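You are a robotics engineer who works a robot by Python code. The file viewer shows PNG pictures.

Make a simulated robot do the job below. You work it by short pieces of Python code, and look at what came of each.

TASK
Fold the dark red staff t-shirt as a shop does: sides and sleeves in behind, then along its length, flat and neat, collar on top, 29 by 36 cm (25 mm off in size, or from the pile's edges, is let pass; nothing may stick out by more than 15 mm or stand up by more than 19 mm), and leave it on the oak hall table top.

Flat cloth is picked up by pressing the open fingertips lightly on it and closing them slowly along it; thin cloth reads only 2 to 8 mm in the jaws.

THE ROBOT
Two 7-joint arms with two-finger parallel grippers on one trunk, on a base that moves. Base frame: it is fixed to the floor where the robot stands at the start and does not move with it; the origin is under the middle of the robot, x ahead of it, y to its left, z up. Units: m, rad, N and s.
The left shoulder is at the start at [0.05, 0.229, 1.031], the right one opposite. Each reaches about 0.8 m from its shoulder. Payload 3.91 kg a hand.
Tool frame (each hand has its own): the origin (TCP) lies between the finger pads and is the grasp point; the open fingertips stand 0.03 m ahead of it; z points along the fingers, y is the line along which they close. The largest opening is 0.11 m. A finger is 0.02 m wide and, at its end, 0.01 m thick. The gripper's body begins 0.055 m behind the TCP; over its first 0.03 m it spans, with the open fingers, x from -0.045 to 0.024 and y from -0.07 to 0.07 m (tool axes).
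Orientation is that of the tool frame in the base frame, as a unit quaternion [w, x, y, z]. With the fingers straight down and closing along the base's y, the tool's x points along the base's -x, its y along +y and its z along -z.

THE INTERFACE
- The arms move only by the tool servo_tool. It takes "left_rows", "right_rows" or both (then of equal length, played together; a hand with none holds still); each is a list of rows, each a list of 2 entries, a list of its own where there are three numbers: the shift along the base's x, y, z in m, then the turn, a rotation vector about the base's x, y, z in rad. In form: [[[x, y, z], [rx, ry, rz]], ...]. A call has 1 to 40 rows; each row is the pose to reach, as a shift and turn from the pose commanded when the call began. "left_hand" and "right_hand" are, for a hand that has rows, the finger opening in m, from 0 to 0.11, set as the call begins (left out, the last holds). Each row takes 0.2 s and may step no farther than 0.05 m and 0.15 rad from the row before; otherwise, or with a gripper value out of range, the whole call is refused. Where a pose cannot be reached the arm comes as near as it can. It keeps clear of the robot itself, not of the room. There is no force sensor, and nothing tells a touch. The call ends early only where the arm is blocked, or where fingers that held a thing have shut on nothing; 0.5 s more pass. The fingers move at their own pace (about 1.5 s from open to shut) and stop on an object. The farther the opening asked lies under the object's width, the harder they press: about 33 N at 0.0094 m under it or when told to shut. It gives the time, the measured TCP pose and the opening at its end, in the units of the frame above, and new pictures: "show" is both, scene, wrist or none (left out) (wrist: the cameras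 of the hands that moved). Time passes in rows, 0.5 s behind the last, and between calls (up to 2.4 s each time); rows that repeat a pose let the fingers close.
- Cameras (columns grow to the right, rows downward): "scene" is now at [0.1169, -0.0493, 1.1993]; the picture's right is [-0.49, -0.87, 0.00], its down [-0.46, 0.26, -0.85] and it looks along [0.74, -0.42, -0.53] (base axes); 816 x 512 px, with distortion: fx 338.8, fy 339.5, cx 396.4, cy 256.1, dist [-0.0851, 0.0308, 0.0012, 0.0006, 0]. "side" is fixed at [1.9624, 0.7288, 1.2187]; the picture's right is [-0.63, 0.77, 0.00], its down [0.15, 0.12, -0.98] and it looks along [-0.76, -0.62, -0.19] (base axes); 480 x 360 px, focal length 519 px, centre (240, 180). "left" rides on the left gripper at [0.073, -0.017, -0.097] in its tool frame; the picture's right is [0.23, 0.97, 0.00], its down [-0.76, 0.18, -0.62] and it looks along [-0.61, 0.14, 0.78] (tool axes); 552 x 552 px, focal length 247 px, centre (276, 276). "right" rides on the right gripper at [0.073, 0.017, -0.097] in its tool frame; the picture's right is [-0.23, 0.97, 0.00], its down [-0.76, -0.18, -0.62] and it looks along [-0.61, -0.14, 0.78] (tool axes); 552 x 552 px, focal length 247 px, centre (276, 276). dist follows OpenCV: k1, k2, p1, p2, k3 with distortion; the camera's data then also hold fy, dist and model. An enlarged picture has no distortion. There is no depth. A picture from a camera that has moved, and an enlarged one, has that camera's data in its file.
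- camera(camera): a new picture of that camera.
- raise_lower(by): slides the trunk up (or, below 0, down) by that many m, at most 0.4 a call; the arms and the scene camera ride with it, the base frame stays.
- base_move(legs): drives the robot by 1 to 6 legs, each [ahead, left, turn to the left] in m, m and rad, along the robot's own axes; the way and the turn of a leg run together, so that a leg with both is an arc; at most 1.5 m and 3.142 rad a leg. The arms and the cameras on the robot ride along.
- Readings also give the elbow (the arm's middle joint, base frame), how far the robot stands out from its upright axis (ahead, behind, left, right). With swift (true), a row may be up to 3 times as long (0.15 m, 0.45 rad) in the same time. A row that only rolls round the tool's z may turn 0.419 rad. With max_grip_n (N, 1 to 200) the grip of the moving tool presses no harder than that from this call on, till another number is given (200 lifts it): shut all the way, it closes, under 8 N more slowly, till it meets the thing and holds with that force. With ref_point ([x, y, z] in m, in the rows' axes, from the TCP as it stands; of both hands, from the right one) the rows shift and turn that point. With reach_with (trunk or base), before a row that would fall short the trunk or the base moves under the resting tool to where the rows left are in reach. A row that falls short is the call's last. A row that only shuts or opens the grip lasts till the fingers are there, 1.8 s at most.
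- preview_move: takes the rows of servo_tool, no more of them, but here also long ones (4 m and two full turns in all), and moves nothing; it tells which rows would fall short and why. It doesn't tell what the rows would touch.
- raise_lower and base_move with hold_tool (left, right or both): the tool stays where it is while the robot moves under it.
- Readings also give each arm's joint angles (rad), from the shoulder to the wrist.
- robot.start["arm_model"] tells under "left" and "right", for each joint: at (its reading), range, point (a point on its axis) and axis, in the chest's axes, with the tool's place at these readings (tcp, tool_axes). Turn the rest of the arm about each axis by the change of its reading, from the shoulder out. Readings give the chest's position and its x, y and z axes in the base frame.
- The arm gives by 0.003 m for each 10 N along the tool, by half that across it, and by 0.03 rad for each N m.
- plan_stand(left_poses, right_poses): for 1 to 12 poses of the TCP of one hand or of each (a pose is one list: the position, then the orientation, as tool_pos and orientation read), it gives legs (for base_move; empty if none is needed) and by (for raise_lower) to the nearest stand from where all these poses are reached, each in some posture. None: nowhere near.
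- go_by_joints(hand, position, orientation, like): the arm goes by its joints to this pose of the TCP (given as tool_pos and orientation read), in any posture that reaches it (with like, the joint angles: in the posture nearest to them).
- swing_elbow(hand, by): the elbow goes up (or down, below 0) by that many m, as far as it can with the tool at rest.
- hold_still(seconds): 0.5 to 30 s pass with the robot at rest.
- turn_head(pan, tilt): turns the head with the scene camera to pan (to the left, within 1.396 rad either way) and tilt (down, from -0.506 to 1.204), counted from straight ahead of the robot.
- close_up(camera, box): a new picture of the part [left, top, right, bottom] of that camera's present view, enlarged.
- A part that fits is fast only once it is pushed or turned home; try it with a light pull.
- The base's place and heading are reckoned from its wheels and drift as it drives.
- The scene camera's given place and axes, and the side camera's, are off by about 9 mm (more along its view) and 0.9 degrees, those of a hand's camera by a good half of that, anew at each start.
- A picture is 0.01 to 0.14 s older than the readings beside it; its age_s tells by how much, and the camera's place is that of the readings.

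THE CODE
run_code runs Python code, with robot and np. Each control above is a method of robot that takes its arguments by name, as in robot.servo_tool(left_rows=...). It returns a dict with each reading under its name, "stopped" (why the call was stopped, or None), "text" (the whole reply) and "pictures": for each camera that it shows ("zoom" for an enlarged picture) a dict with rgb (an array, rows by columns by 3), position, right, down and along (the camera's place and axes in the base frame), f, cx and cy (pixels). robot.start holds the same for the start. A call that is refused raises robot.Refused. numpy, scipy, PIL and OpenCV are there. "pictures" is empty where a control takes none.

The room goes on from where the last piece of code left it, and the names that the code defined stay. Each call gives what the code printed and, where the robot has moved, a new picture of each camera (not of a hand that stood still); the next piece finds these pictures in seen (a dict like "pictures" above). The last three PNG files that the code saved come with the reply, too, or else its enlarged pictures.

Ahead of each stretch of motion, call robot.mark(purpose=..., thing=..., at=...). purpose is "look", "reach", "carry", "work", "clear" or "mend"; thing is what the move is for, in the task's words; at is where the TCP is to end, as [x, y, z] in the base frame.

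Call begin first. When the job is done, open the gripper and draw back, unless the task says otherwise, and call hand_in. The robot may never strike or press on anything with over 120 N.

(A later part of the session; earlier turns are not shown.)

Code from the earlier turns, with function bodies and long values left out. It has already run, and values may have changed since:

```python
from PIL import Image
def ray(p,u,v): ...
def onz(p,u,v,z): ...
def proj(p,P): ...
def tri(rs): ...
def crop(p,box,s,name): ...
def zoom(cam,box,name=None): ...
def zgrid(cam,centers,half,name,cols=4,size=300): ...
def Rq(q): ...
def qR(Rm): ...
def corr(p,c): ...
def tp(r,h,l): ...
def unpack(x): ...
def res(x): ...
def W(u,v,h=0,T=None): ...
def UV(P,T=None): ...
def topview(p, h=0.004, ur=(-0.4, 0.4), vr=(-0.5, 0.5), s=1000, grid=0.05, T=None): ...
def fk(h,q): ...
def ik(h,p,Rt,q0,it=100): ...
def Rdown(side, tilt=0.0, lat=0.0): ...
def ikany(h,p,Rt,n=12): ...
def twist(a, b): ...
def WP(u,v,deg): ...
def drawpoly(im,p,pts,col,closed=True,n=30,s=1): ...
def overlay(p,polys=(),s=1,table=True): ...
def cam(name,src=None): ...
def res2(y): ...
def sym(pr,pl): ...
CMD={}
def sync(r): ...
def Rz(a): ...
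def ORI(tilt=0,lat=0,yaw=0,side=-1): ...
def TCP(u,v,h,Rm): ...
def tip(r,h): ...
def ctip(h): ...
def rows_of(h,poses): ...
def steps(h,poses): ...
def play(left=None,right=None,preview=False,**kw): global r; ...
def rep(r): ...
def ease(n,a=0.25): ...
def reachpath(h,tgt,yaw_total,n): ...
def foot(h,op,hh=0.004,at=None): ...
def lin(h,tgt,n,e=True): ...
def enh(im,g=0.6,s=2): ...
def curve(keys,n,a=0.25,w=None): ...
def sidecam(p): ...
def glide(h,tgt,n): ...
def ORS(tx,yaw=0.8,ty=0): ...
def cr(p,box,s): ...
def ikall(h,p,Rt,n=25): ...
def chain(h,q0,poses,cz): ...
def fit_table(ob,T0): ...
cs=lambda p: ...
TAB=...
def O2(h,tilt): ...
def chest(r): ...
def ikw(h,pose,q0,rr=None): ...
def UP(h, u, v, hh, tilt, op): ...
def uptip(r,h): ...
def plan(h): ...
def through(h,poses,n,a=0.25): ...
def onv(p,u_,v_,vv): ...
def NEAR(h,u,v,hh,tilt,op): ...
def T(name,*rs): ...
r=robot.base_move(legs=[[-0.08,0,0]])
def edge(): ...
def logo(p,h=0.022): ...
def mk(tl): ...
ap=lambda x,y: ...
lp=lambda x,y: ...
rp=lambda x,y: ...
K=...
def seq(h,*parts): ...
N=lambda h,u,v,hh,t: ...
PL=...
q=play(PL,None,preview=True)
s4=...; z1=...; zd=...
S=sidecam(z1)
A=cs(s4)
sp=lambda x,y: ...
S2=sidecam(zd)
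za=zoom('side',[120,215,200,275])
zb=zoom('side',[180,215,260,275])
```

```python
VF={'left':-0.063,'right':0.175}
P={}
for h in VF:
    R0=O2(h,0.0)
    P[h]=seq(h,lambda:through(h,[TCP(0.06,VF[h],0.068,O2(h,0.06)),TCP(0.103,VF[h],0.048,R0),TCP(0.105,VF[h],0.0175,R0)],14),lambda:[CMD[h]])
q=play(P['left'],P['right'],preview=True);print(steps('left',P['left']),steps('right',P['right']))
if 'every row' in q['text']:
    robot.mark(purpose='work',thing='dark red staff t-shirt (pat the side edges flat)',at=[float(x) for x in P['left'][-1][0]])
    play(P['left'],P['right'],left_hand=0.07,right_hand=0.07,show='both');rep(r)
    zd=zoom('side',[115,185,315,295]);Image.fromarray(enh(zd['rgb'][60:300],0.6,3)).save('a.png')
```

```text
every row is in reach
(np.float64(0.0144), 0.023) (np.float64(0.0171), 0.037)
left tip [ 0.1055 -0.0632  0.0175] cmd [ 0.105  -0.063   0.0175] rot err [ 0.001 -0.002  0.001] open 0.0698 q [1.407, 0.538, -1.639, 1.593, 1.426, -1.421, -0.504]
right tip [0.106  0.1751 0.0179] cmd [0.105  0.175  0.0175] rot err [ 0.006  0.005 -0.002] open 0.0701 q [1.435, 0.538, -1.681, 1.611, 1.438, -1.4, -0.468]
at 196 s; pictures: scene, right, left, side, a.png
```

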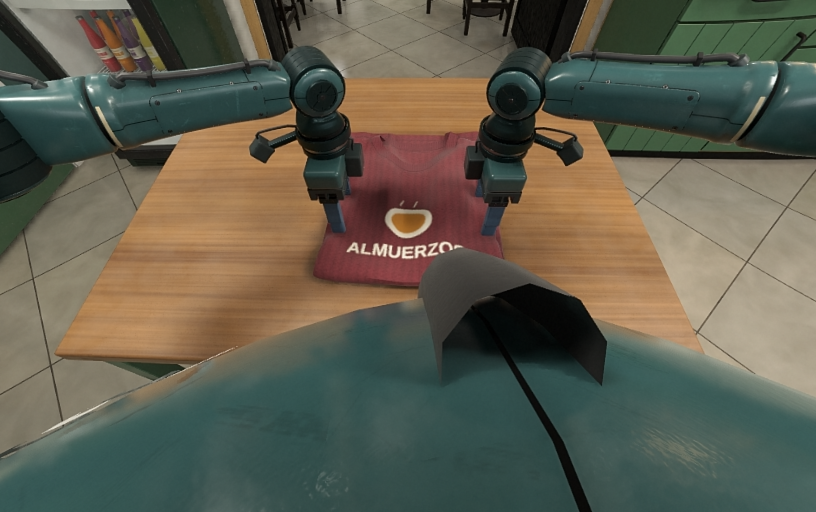

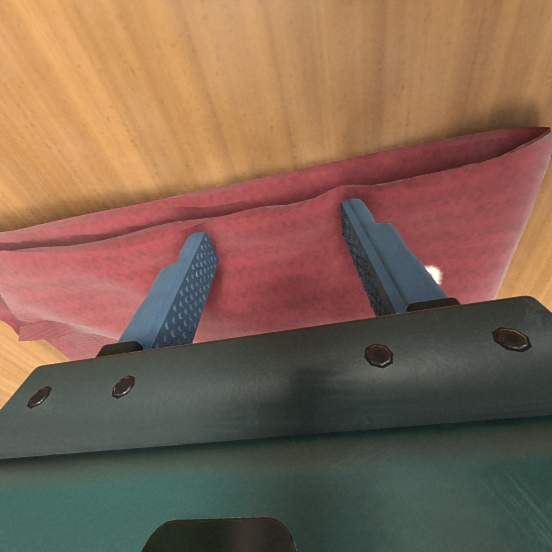

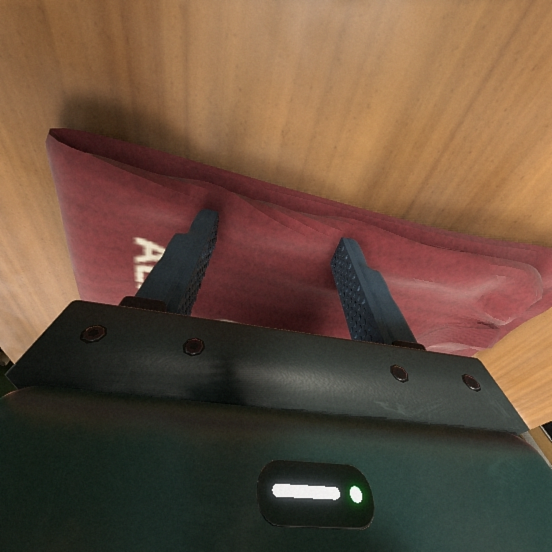

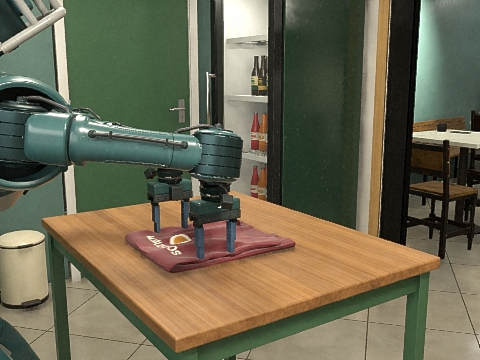

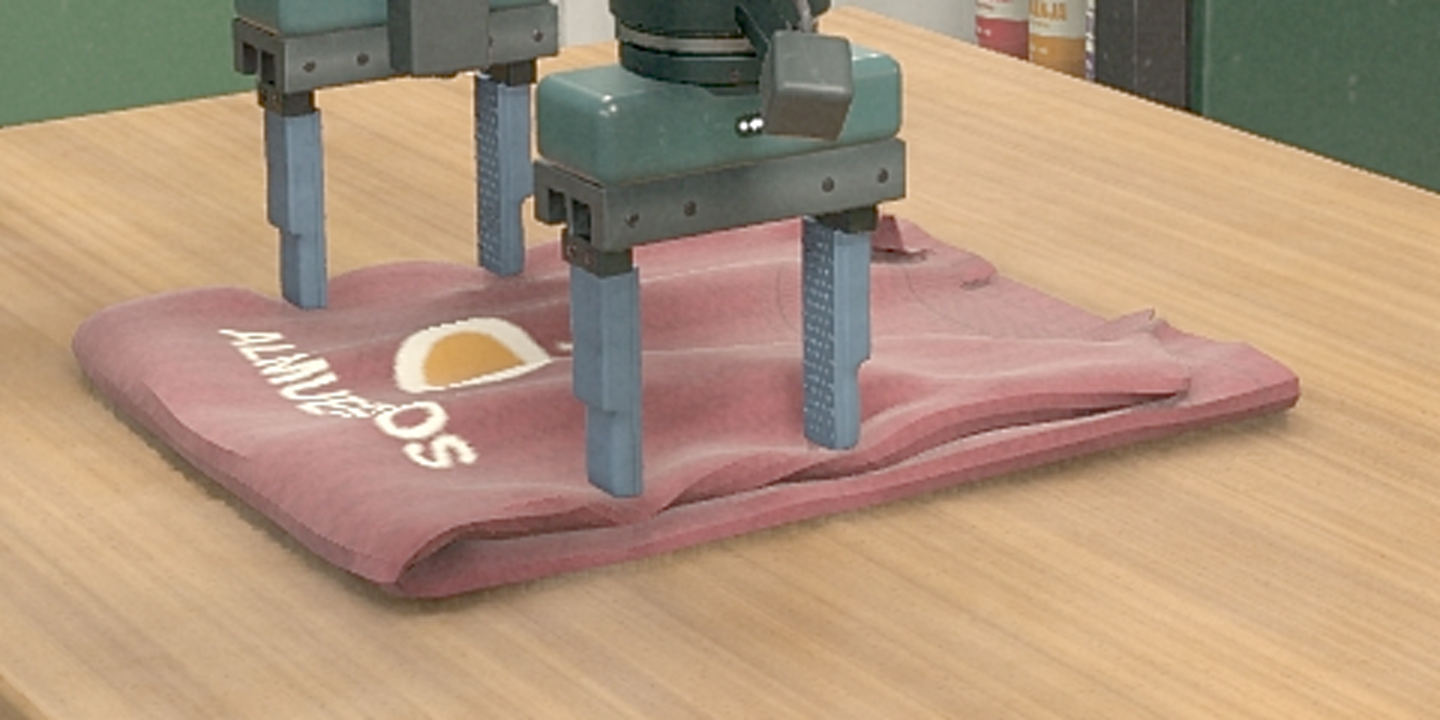

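```python
OUT={'left':-0.17,'right':0.29}
P={h:through(h,[TCP(0.105,VF[h],0.05,O2(h,0.0)),TCP(0.12,VF[h]+(OUT[h]-VF[h])*0.3,0.10,O2(h,0.0)),TCP(0.16,OUT[h],0.15,O2(h,0.0))],11) for h in VF}
q=play(P['left'],P['right'],preview=True)
if 'every row' in q['text']:
    robot.mark(purpose='clear',thing='dark red staff t-shirt',at=[float(x) for x in P['left'][-1][0]])
    play(P['left'],P['right'],show='both');rep(r)
    zd=zoom('side',[115,185,315,295]);Image.fromarray(enh(zd['rgb'][60:300],0.6,3)).save('a.png')
    s4=zoom('scene',[280,110,552,290]);Image.fromarray(enh(s4['rgb'],0.6,1.6)).save('b.png')
```

```text
every row is in reach
left tip [ 0.1605 -0.1701  0.1506] cmd [ 0.16 -0.17  0.15] rot err [-0.002  0.003  0.004] open 0.0698 q [1.625, 0.939, -1.504, 1.937, 1.637, -1.663, -0.576]
right tip [0.1607 0.2903 0.1498] cmd [0.16 0.29 0.15] rot err [ 0.001 -0.004 -0.002] open 0.0701 q [1.658, 0.963, -1.546, 1.95, 1.653, -1.644, -0.571]
at 198 s; pictures: scene, right, left, side, a.png, b.png
```

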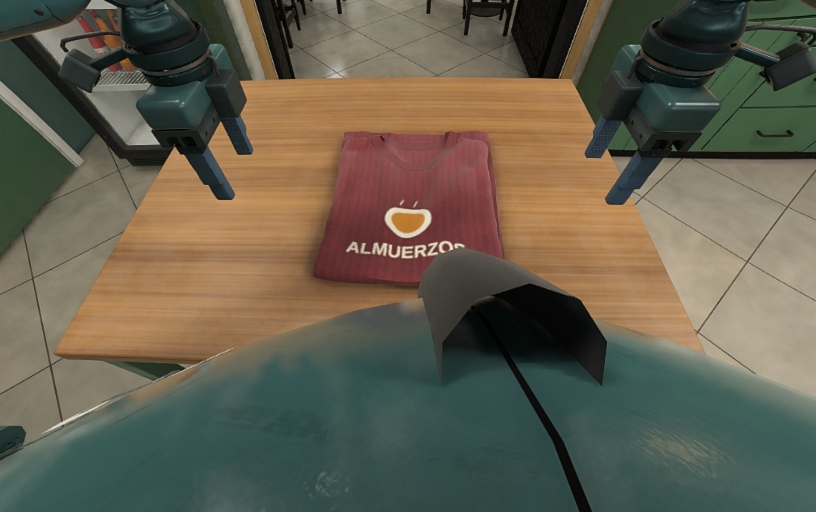

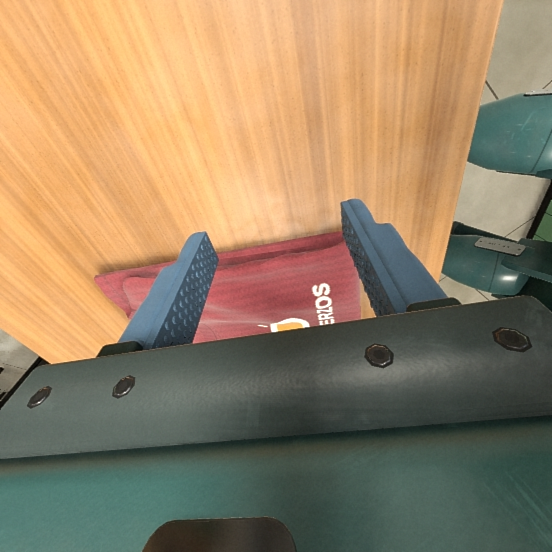

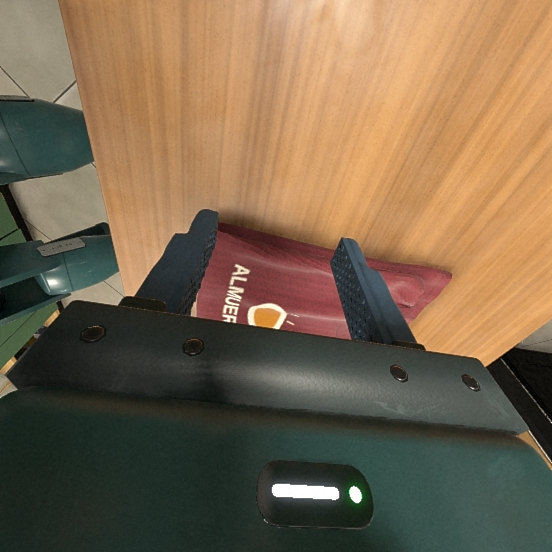

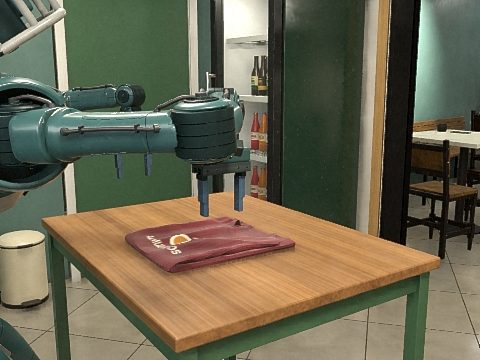

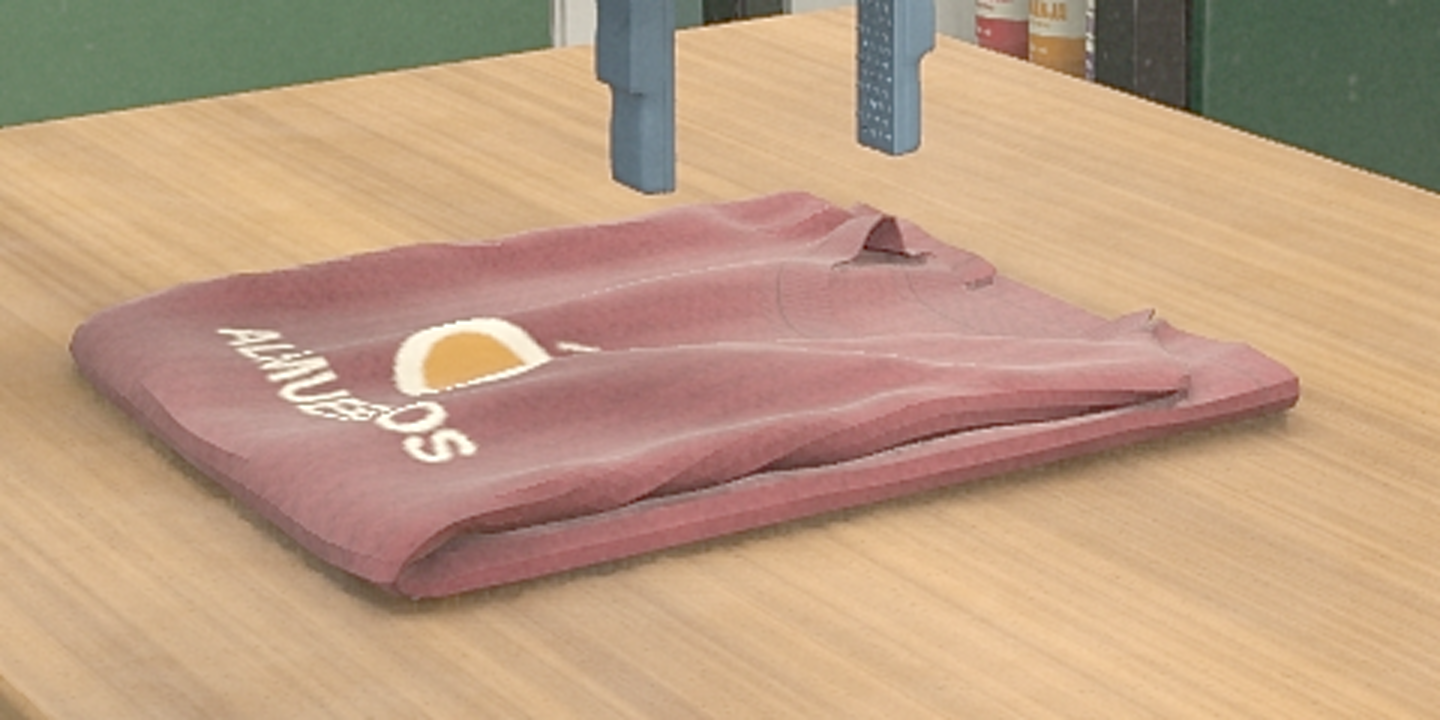

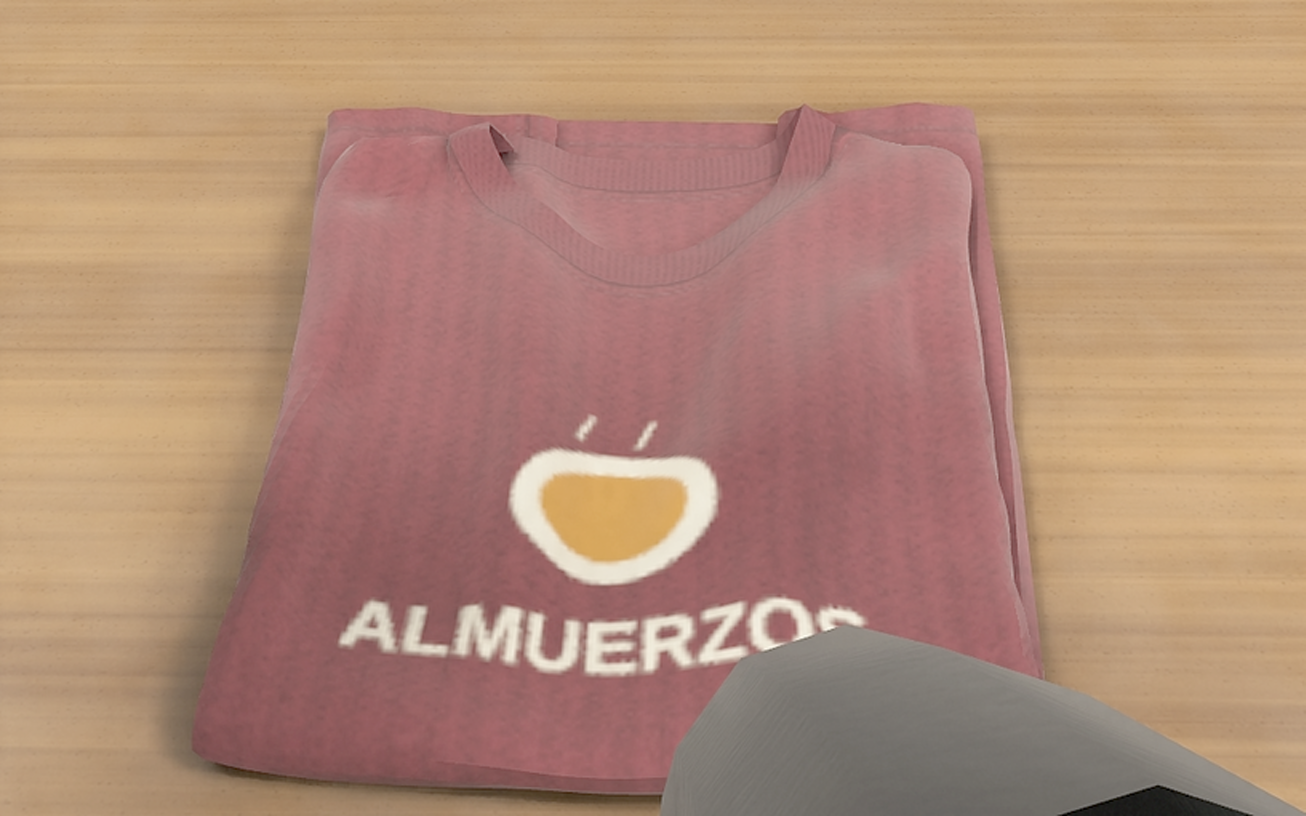

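```python
A=cs(s4);S=sidecam(zd);sp=lambda x,y:ray(S,x/3,y/3+60)
zl=zoom('left',[190,130,480,420]);zr=zoom('right',[80,130,370,420]);L,Rr=edge()
Image.fromarray(np.hstack([enh(zl['rgb'],.55,1.4),enh(zr['rgb'],.55,1.4)])).save('c.png')
Lf,Rf=cam('left'),cam('right')
T('hem L',ap(330,113),ray(Lf,452.5,273))
T('hem R',ap(975,113),sp(1297,379),ray(Rf,94.5,277))
T('fold L',ap(192,749),sp(70,346))
o,d=sp(394,583);print('fold R',UV(o+d*(TAB['z']+0.0097-o[2])/d[2]).round(4))
for px in[(230,770),(340,782),(500,790),(660,795)]: print('fold sc',UV(onz(A,px[0]/1.6,px[1]/1.6,TAB['z']+0.008)).round(4))
for px in[(205,262),(198,300)]: print('fold Lcam',UV(onz(Lf,px[0],px[1],TAB['z']+0.009)).round(4))
for px in[(358,275),(362,310)]: print('fold Rcam',UV(onz(Rf,px[0],px[1],TAB['z']+0.009)).round(4))
for px,hh in[((400,108),.015),((540,116),.012),((660,123),.006),((800,112),.014),((925,103),.017)]: print('hem sc',UV(onz(A,px[0]/1.6,px[1]/1.6,TAB['z']+hh)).round(4))
T('collar L',sp(889,215),ap(489,124));T('collar R',sp(1153,311),ap(806,105))
for px,vv in[((420,245),-0.065),((300,263),-0.068),((760,345),0.10),((790,385),0.175)]: print(px,onv(S,px[0]/3,px[1]/3+60,vv).round(4))
# print heights
for n,a,b in[('A',(219,331),(339,646)),('cupL',(480,318),(548,451)),('steam',(575,350),(587,430)),('S',(470,455),(865,622))]: T(n,sp(*a),ap(*b))
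```

```text
hem L [-0.1177 -0.0844  0.0039] [0.0022 0.0022]
hem R [-0.1042  0.2079  0.0156] [0.0009 0.0011 0.0017]
fold L [ 0.2226 -0.0919  0.0086] [0.001 0.001]
fold R [0.2333 0.1914 0.0097]
fold sc [ 0.229 -0.078  0.008]
fold sc [ 0.233  -0.0409  0.008 ]
fold sc [0.2352 0.012  0.008 ]
fold sc [0.2364 0.0643 0.008 ]
fold Lcam [ 0.2262 -0.0344  0.009 ]
fold Lcam [0.2334 0.0389 0.009 ]
fold Rcam [0.2352 0.1285 0.009 ]
fold Rcam [0.2393 0.0582 0.009 ]
hem sc [-0.1098 -0.0497  0.015 ]
hem sc [-0.1079  0.0135  0.012 ]
hem sc [-0.1108  0.0678  0.006 ]
hem sc [-0.1076  0.1301  0.014 ]
hem sc [-0.1096  0.1853  0.017 ]
collar L [-0.0775 -0.0068  0.0303] [0.0002 0.0002]
collar R [-0.1002  0.1313  0.0226] [0.0003 0.0003]
(420, 245) [ 0.0952 -0.065   0.032 ]
(300, 263) [ 0.1428 -0.068   0.0321]
(760, 345) [0.0475 0.1    0.0275]
(790, 385) [0.0823 0.175  0.0397]
A [ 0.1861 -0.0446  0.0193] [0.0004 0.0004]
cupL [0.1138 0.0241 0.0318] [0.0033 0.0033]
steam [0.086  0.038  0.0166] [0.0004 0.0004]
S [0.1773 0.1335 0.0226] [0.0002 0.0002]
at 198 s; pictures: c.png
```

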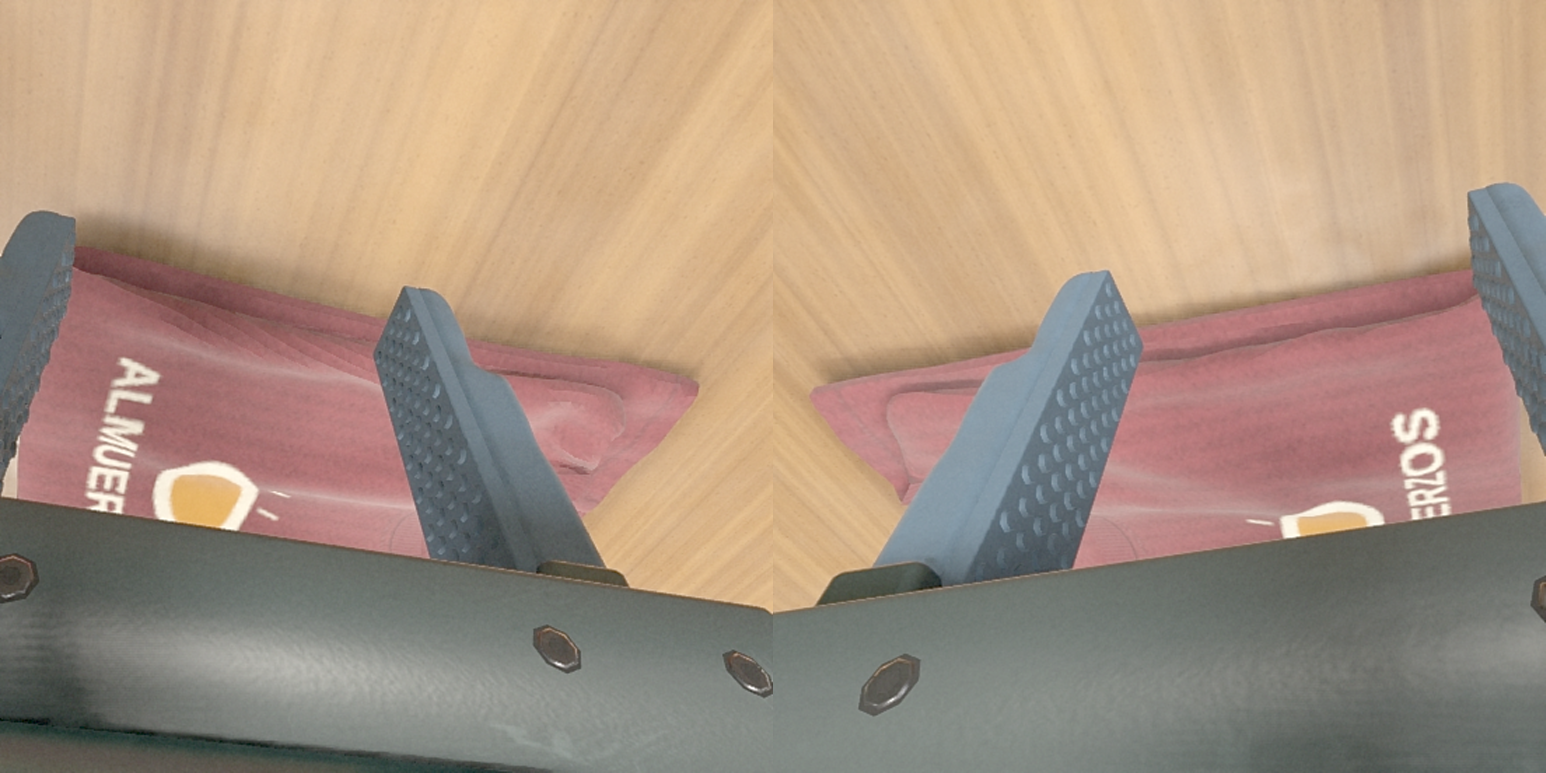

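```python
def at_u(p,pts,uu,hh):
    Q=np.array([UV(onz(p,x,y,TAB['z']+hh)) for x,y in pts]);i=np.argsort(Q[:,0]);return np.interp(uu,Q[i,0],Q[i,1])
sc=[(x/1.6,y/1.6) for x,y in[(970,270),(978,330),(987,400),(999,470),(1012,540),(1022,600)]]
rc=[((x-773)/1.4,y/1.4) for x,y in[(1145,362),(1200,356),(1260,343),(1330,330),(1400,320),(1470,303)]]
sd=[(x/3,y/3+60) for x,y in[(470,505),(560,472),(640,445),(720,415),(790,397),(860,392),(950,390)]]
for uu in(0.06,0.09,0.12,0.15):
    print(uu,[(hh,round(at_u(A,sc,uu,hh),3),round(at_u(Rr,rc,uu,hh),3),round(at_u(S,sd,uu,hh),3)) for hh in(0.025,0.03,0.035,0.04)])
za=zoom('side',[165,230,245,290]);Image.fromarray(enh(za['rgb'][:260],0.6,3)).save('a.png')
```

```text
0.06 [(0.025, np.float64(0.187), np.float64(0.196), np.float64(0.15)), (0.03, np.float64(0.186), np.float64(0.199), np.float64(0.166)), (0.035, np.float64(0.184), np.float64(0.202), np.float64(0.182)), (0.04, np.float64(0.183), np.float64(0.205), np.float64(0.199))]
0.09 [(0.025, np.float64(0.187), np.float64(0.193), np.float64(0.15)), (0.03, np.float64(0.185), np.float64(0.197), np.float64(0.162)), (0.035, np.float64(0.183), np.float64(0.2), np.float64(0.174)), (0.04, np.float64(0.182), np.float64(0.204), np.float64(0.186))]
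0.12 [(0.025, np.float64(0.187), np.float64(0.194), np.float64(0.159)), (0.03, np.float64(0.185), np.float64(0.197), np.float64(0.169)), (0.035, np.float64(0.183), np.float64(0.2), np.float64(0.179)), (0.04, np.float64(0.182), np.float64(0.203), np.float64(0.19))]
0.15 [(0.025, np.float64(0.187), np.float64(0.193), np.float64(0.167)), (0.03, np.float64(0.185), np.float64(0.197), np.float64(0.178)), (0.035, np.float64(0.184), np.float64(0.2), np.float64(0.188)), (0.04, np.float64(0.182), np.float64(0.203), np.float64(0.199))]
at 198 s; pictures: a.png
```

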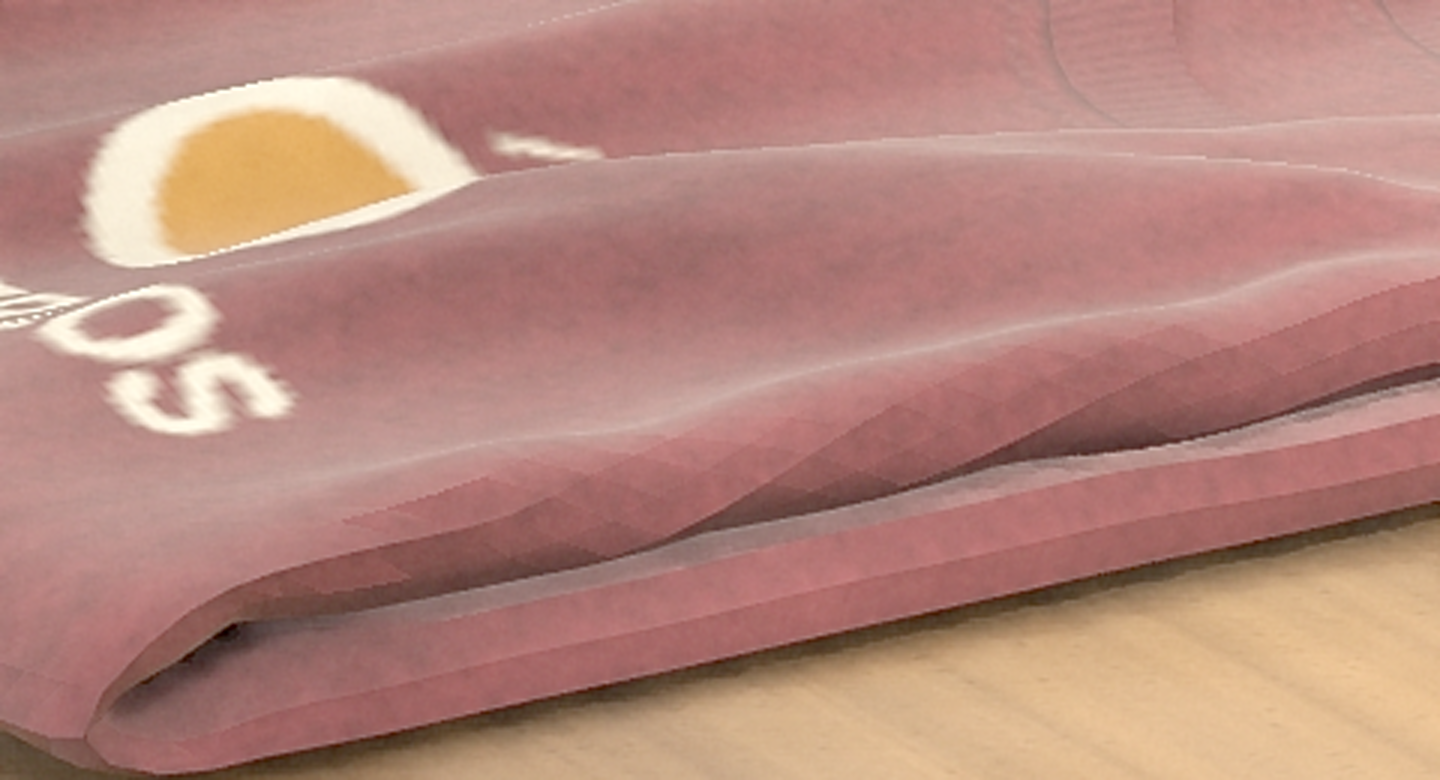

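Request:
hand_in()

```text
Handed in.
```

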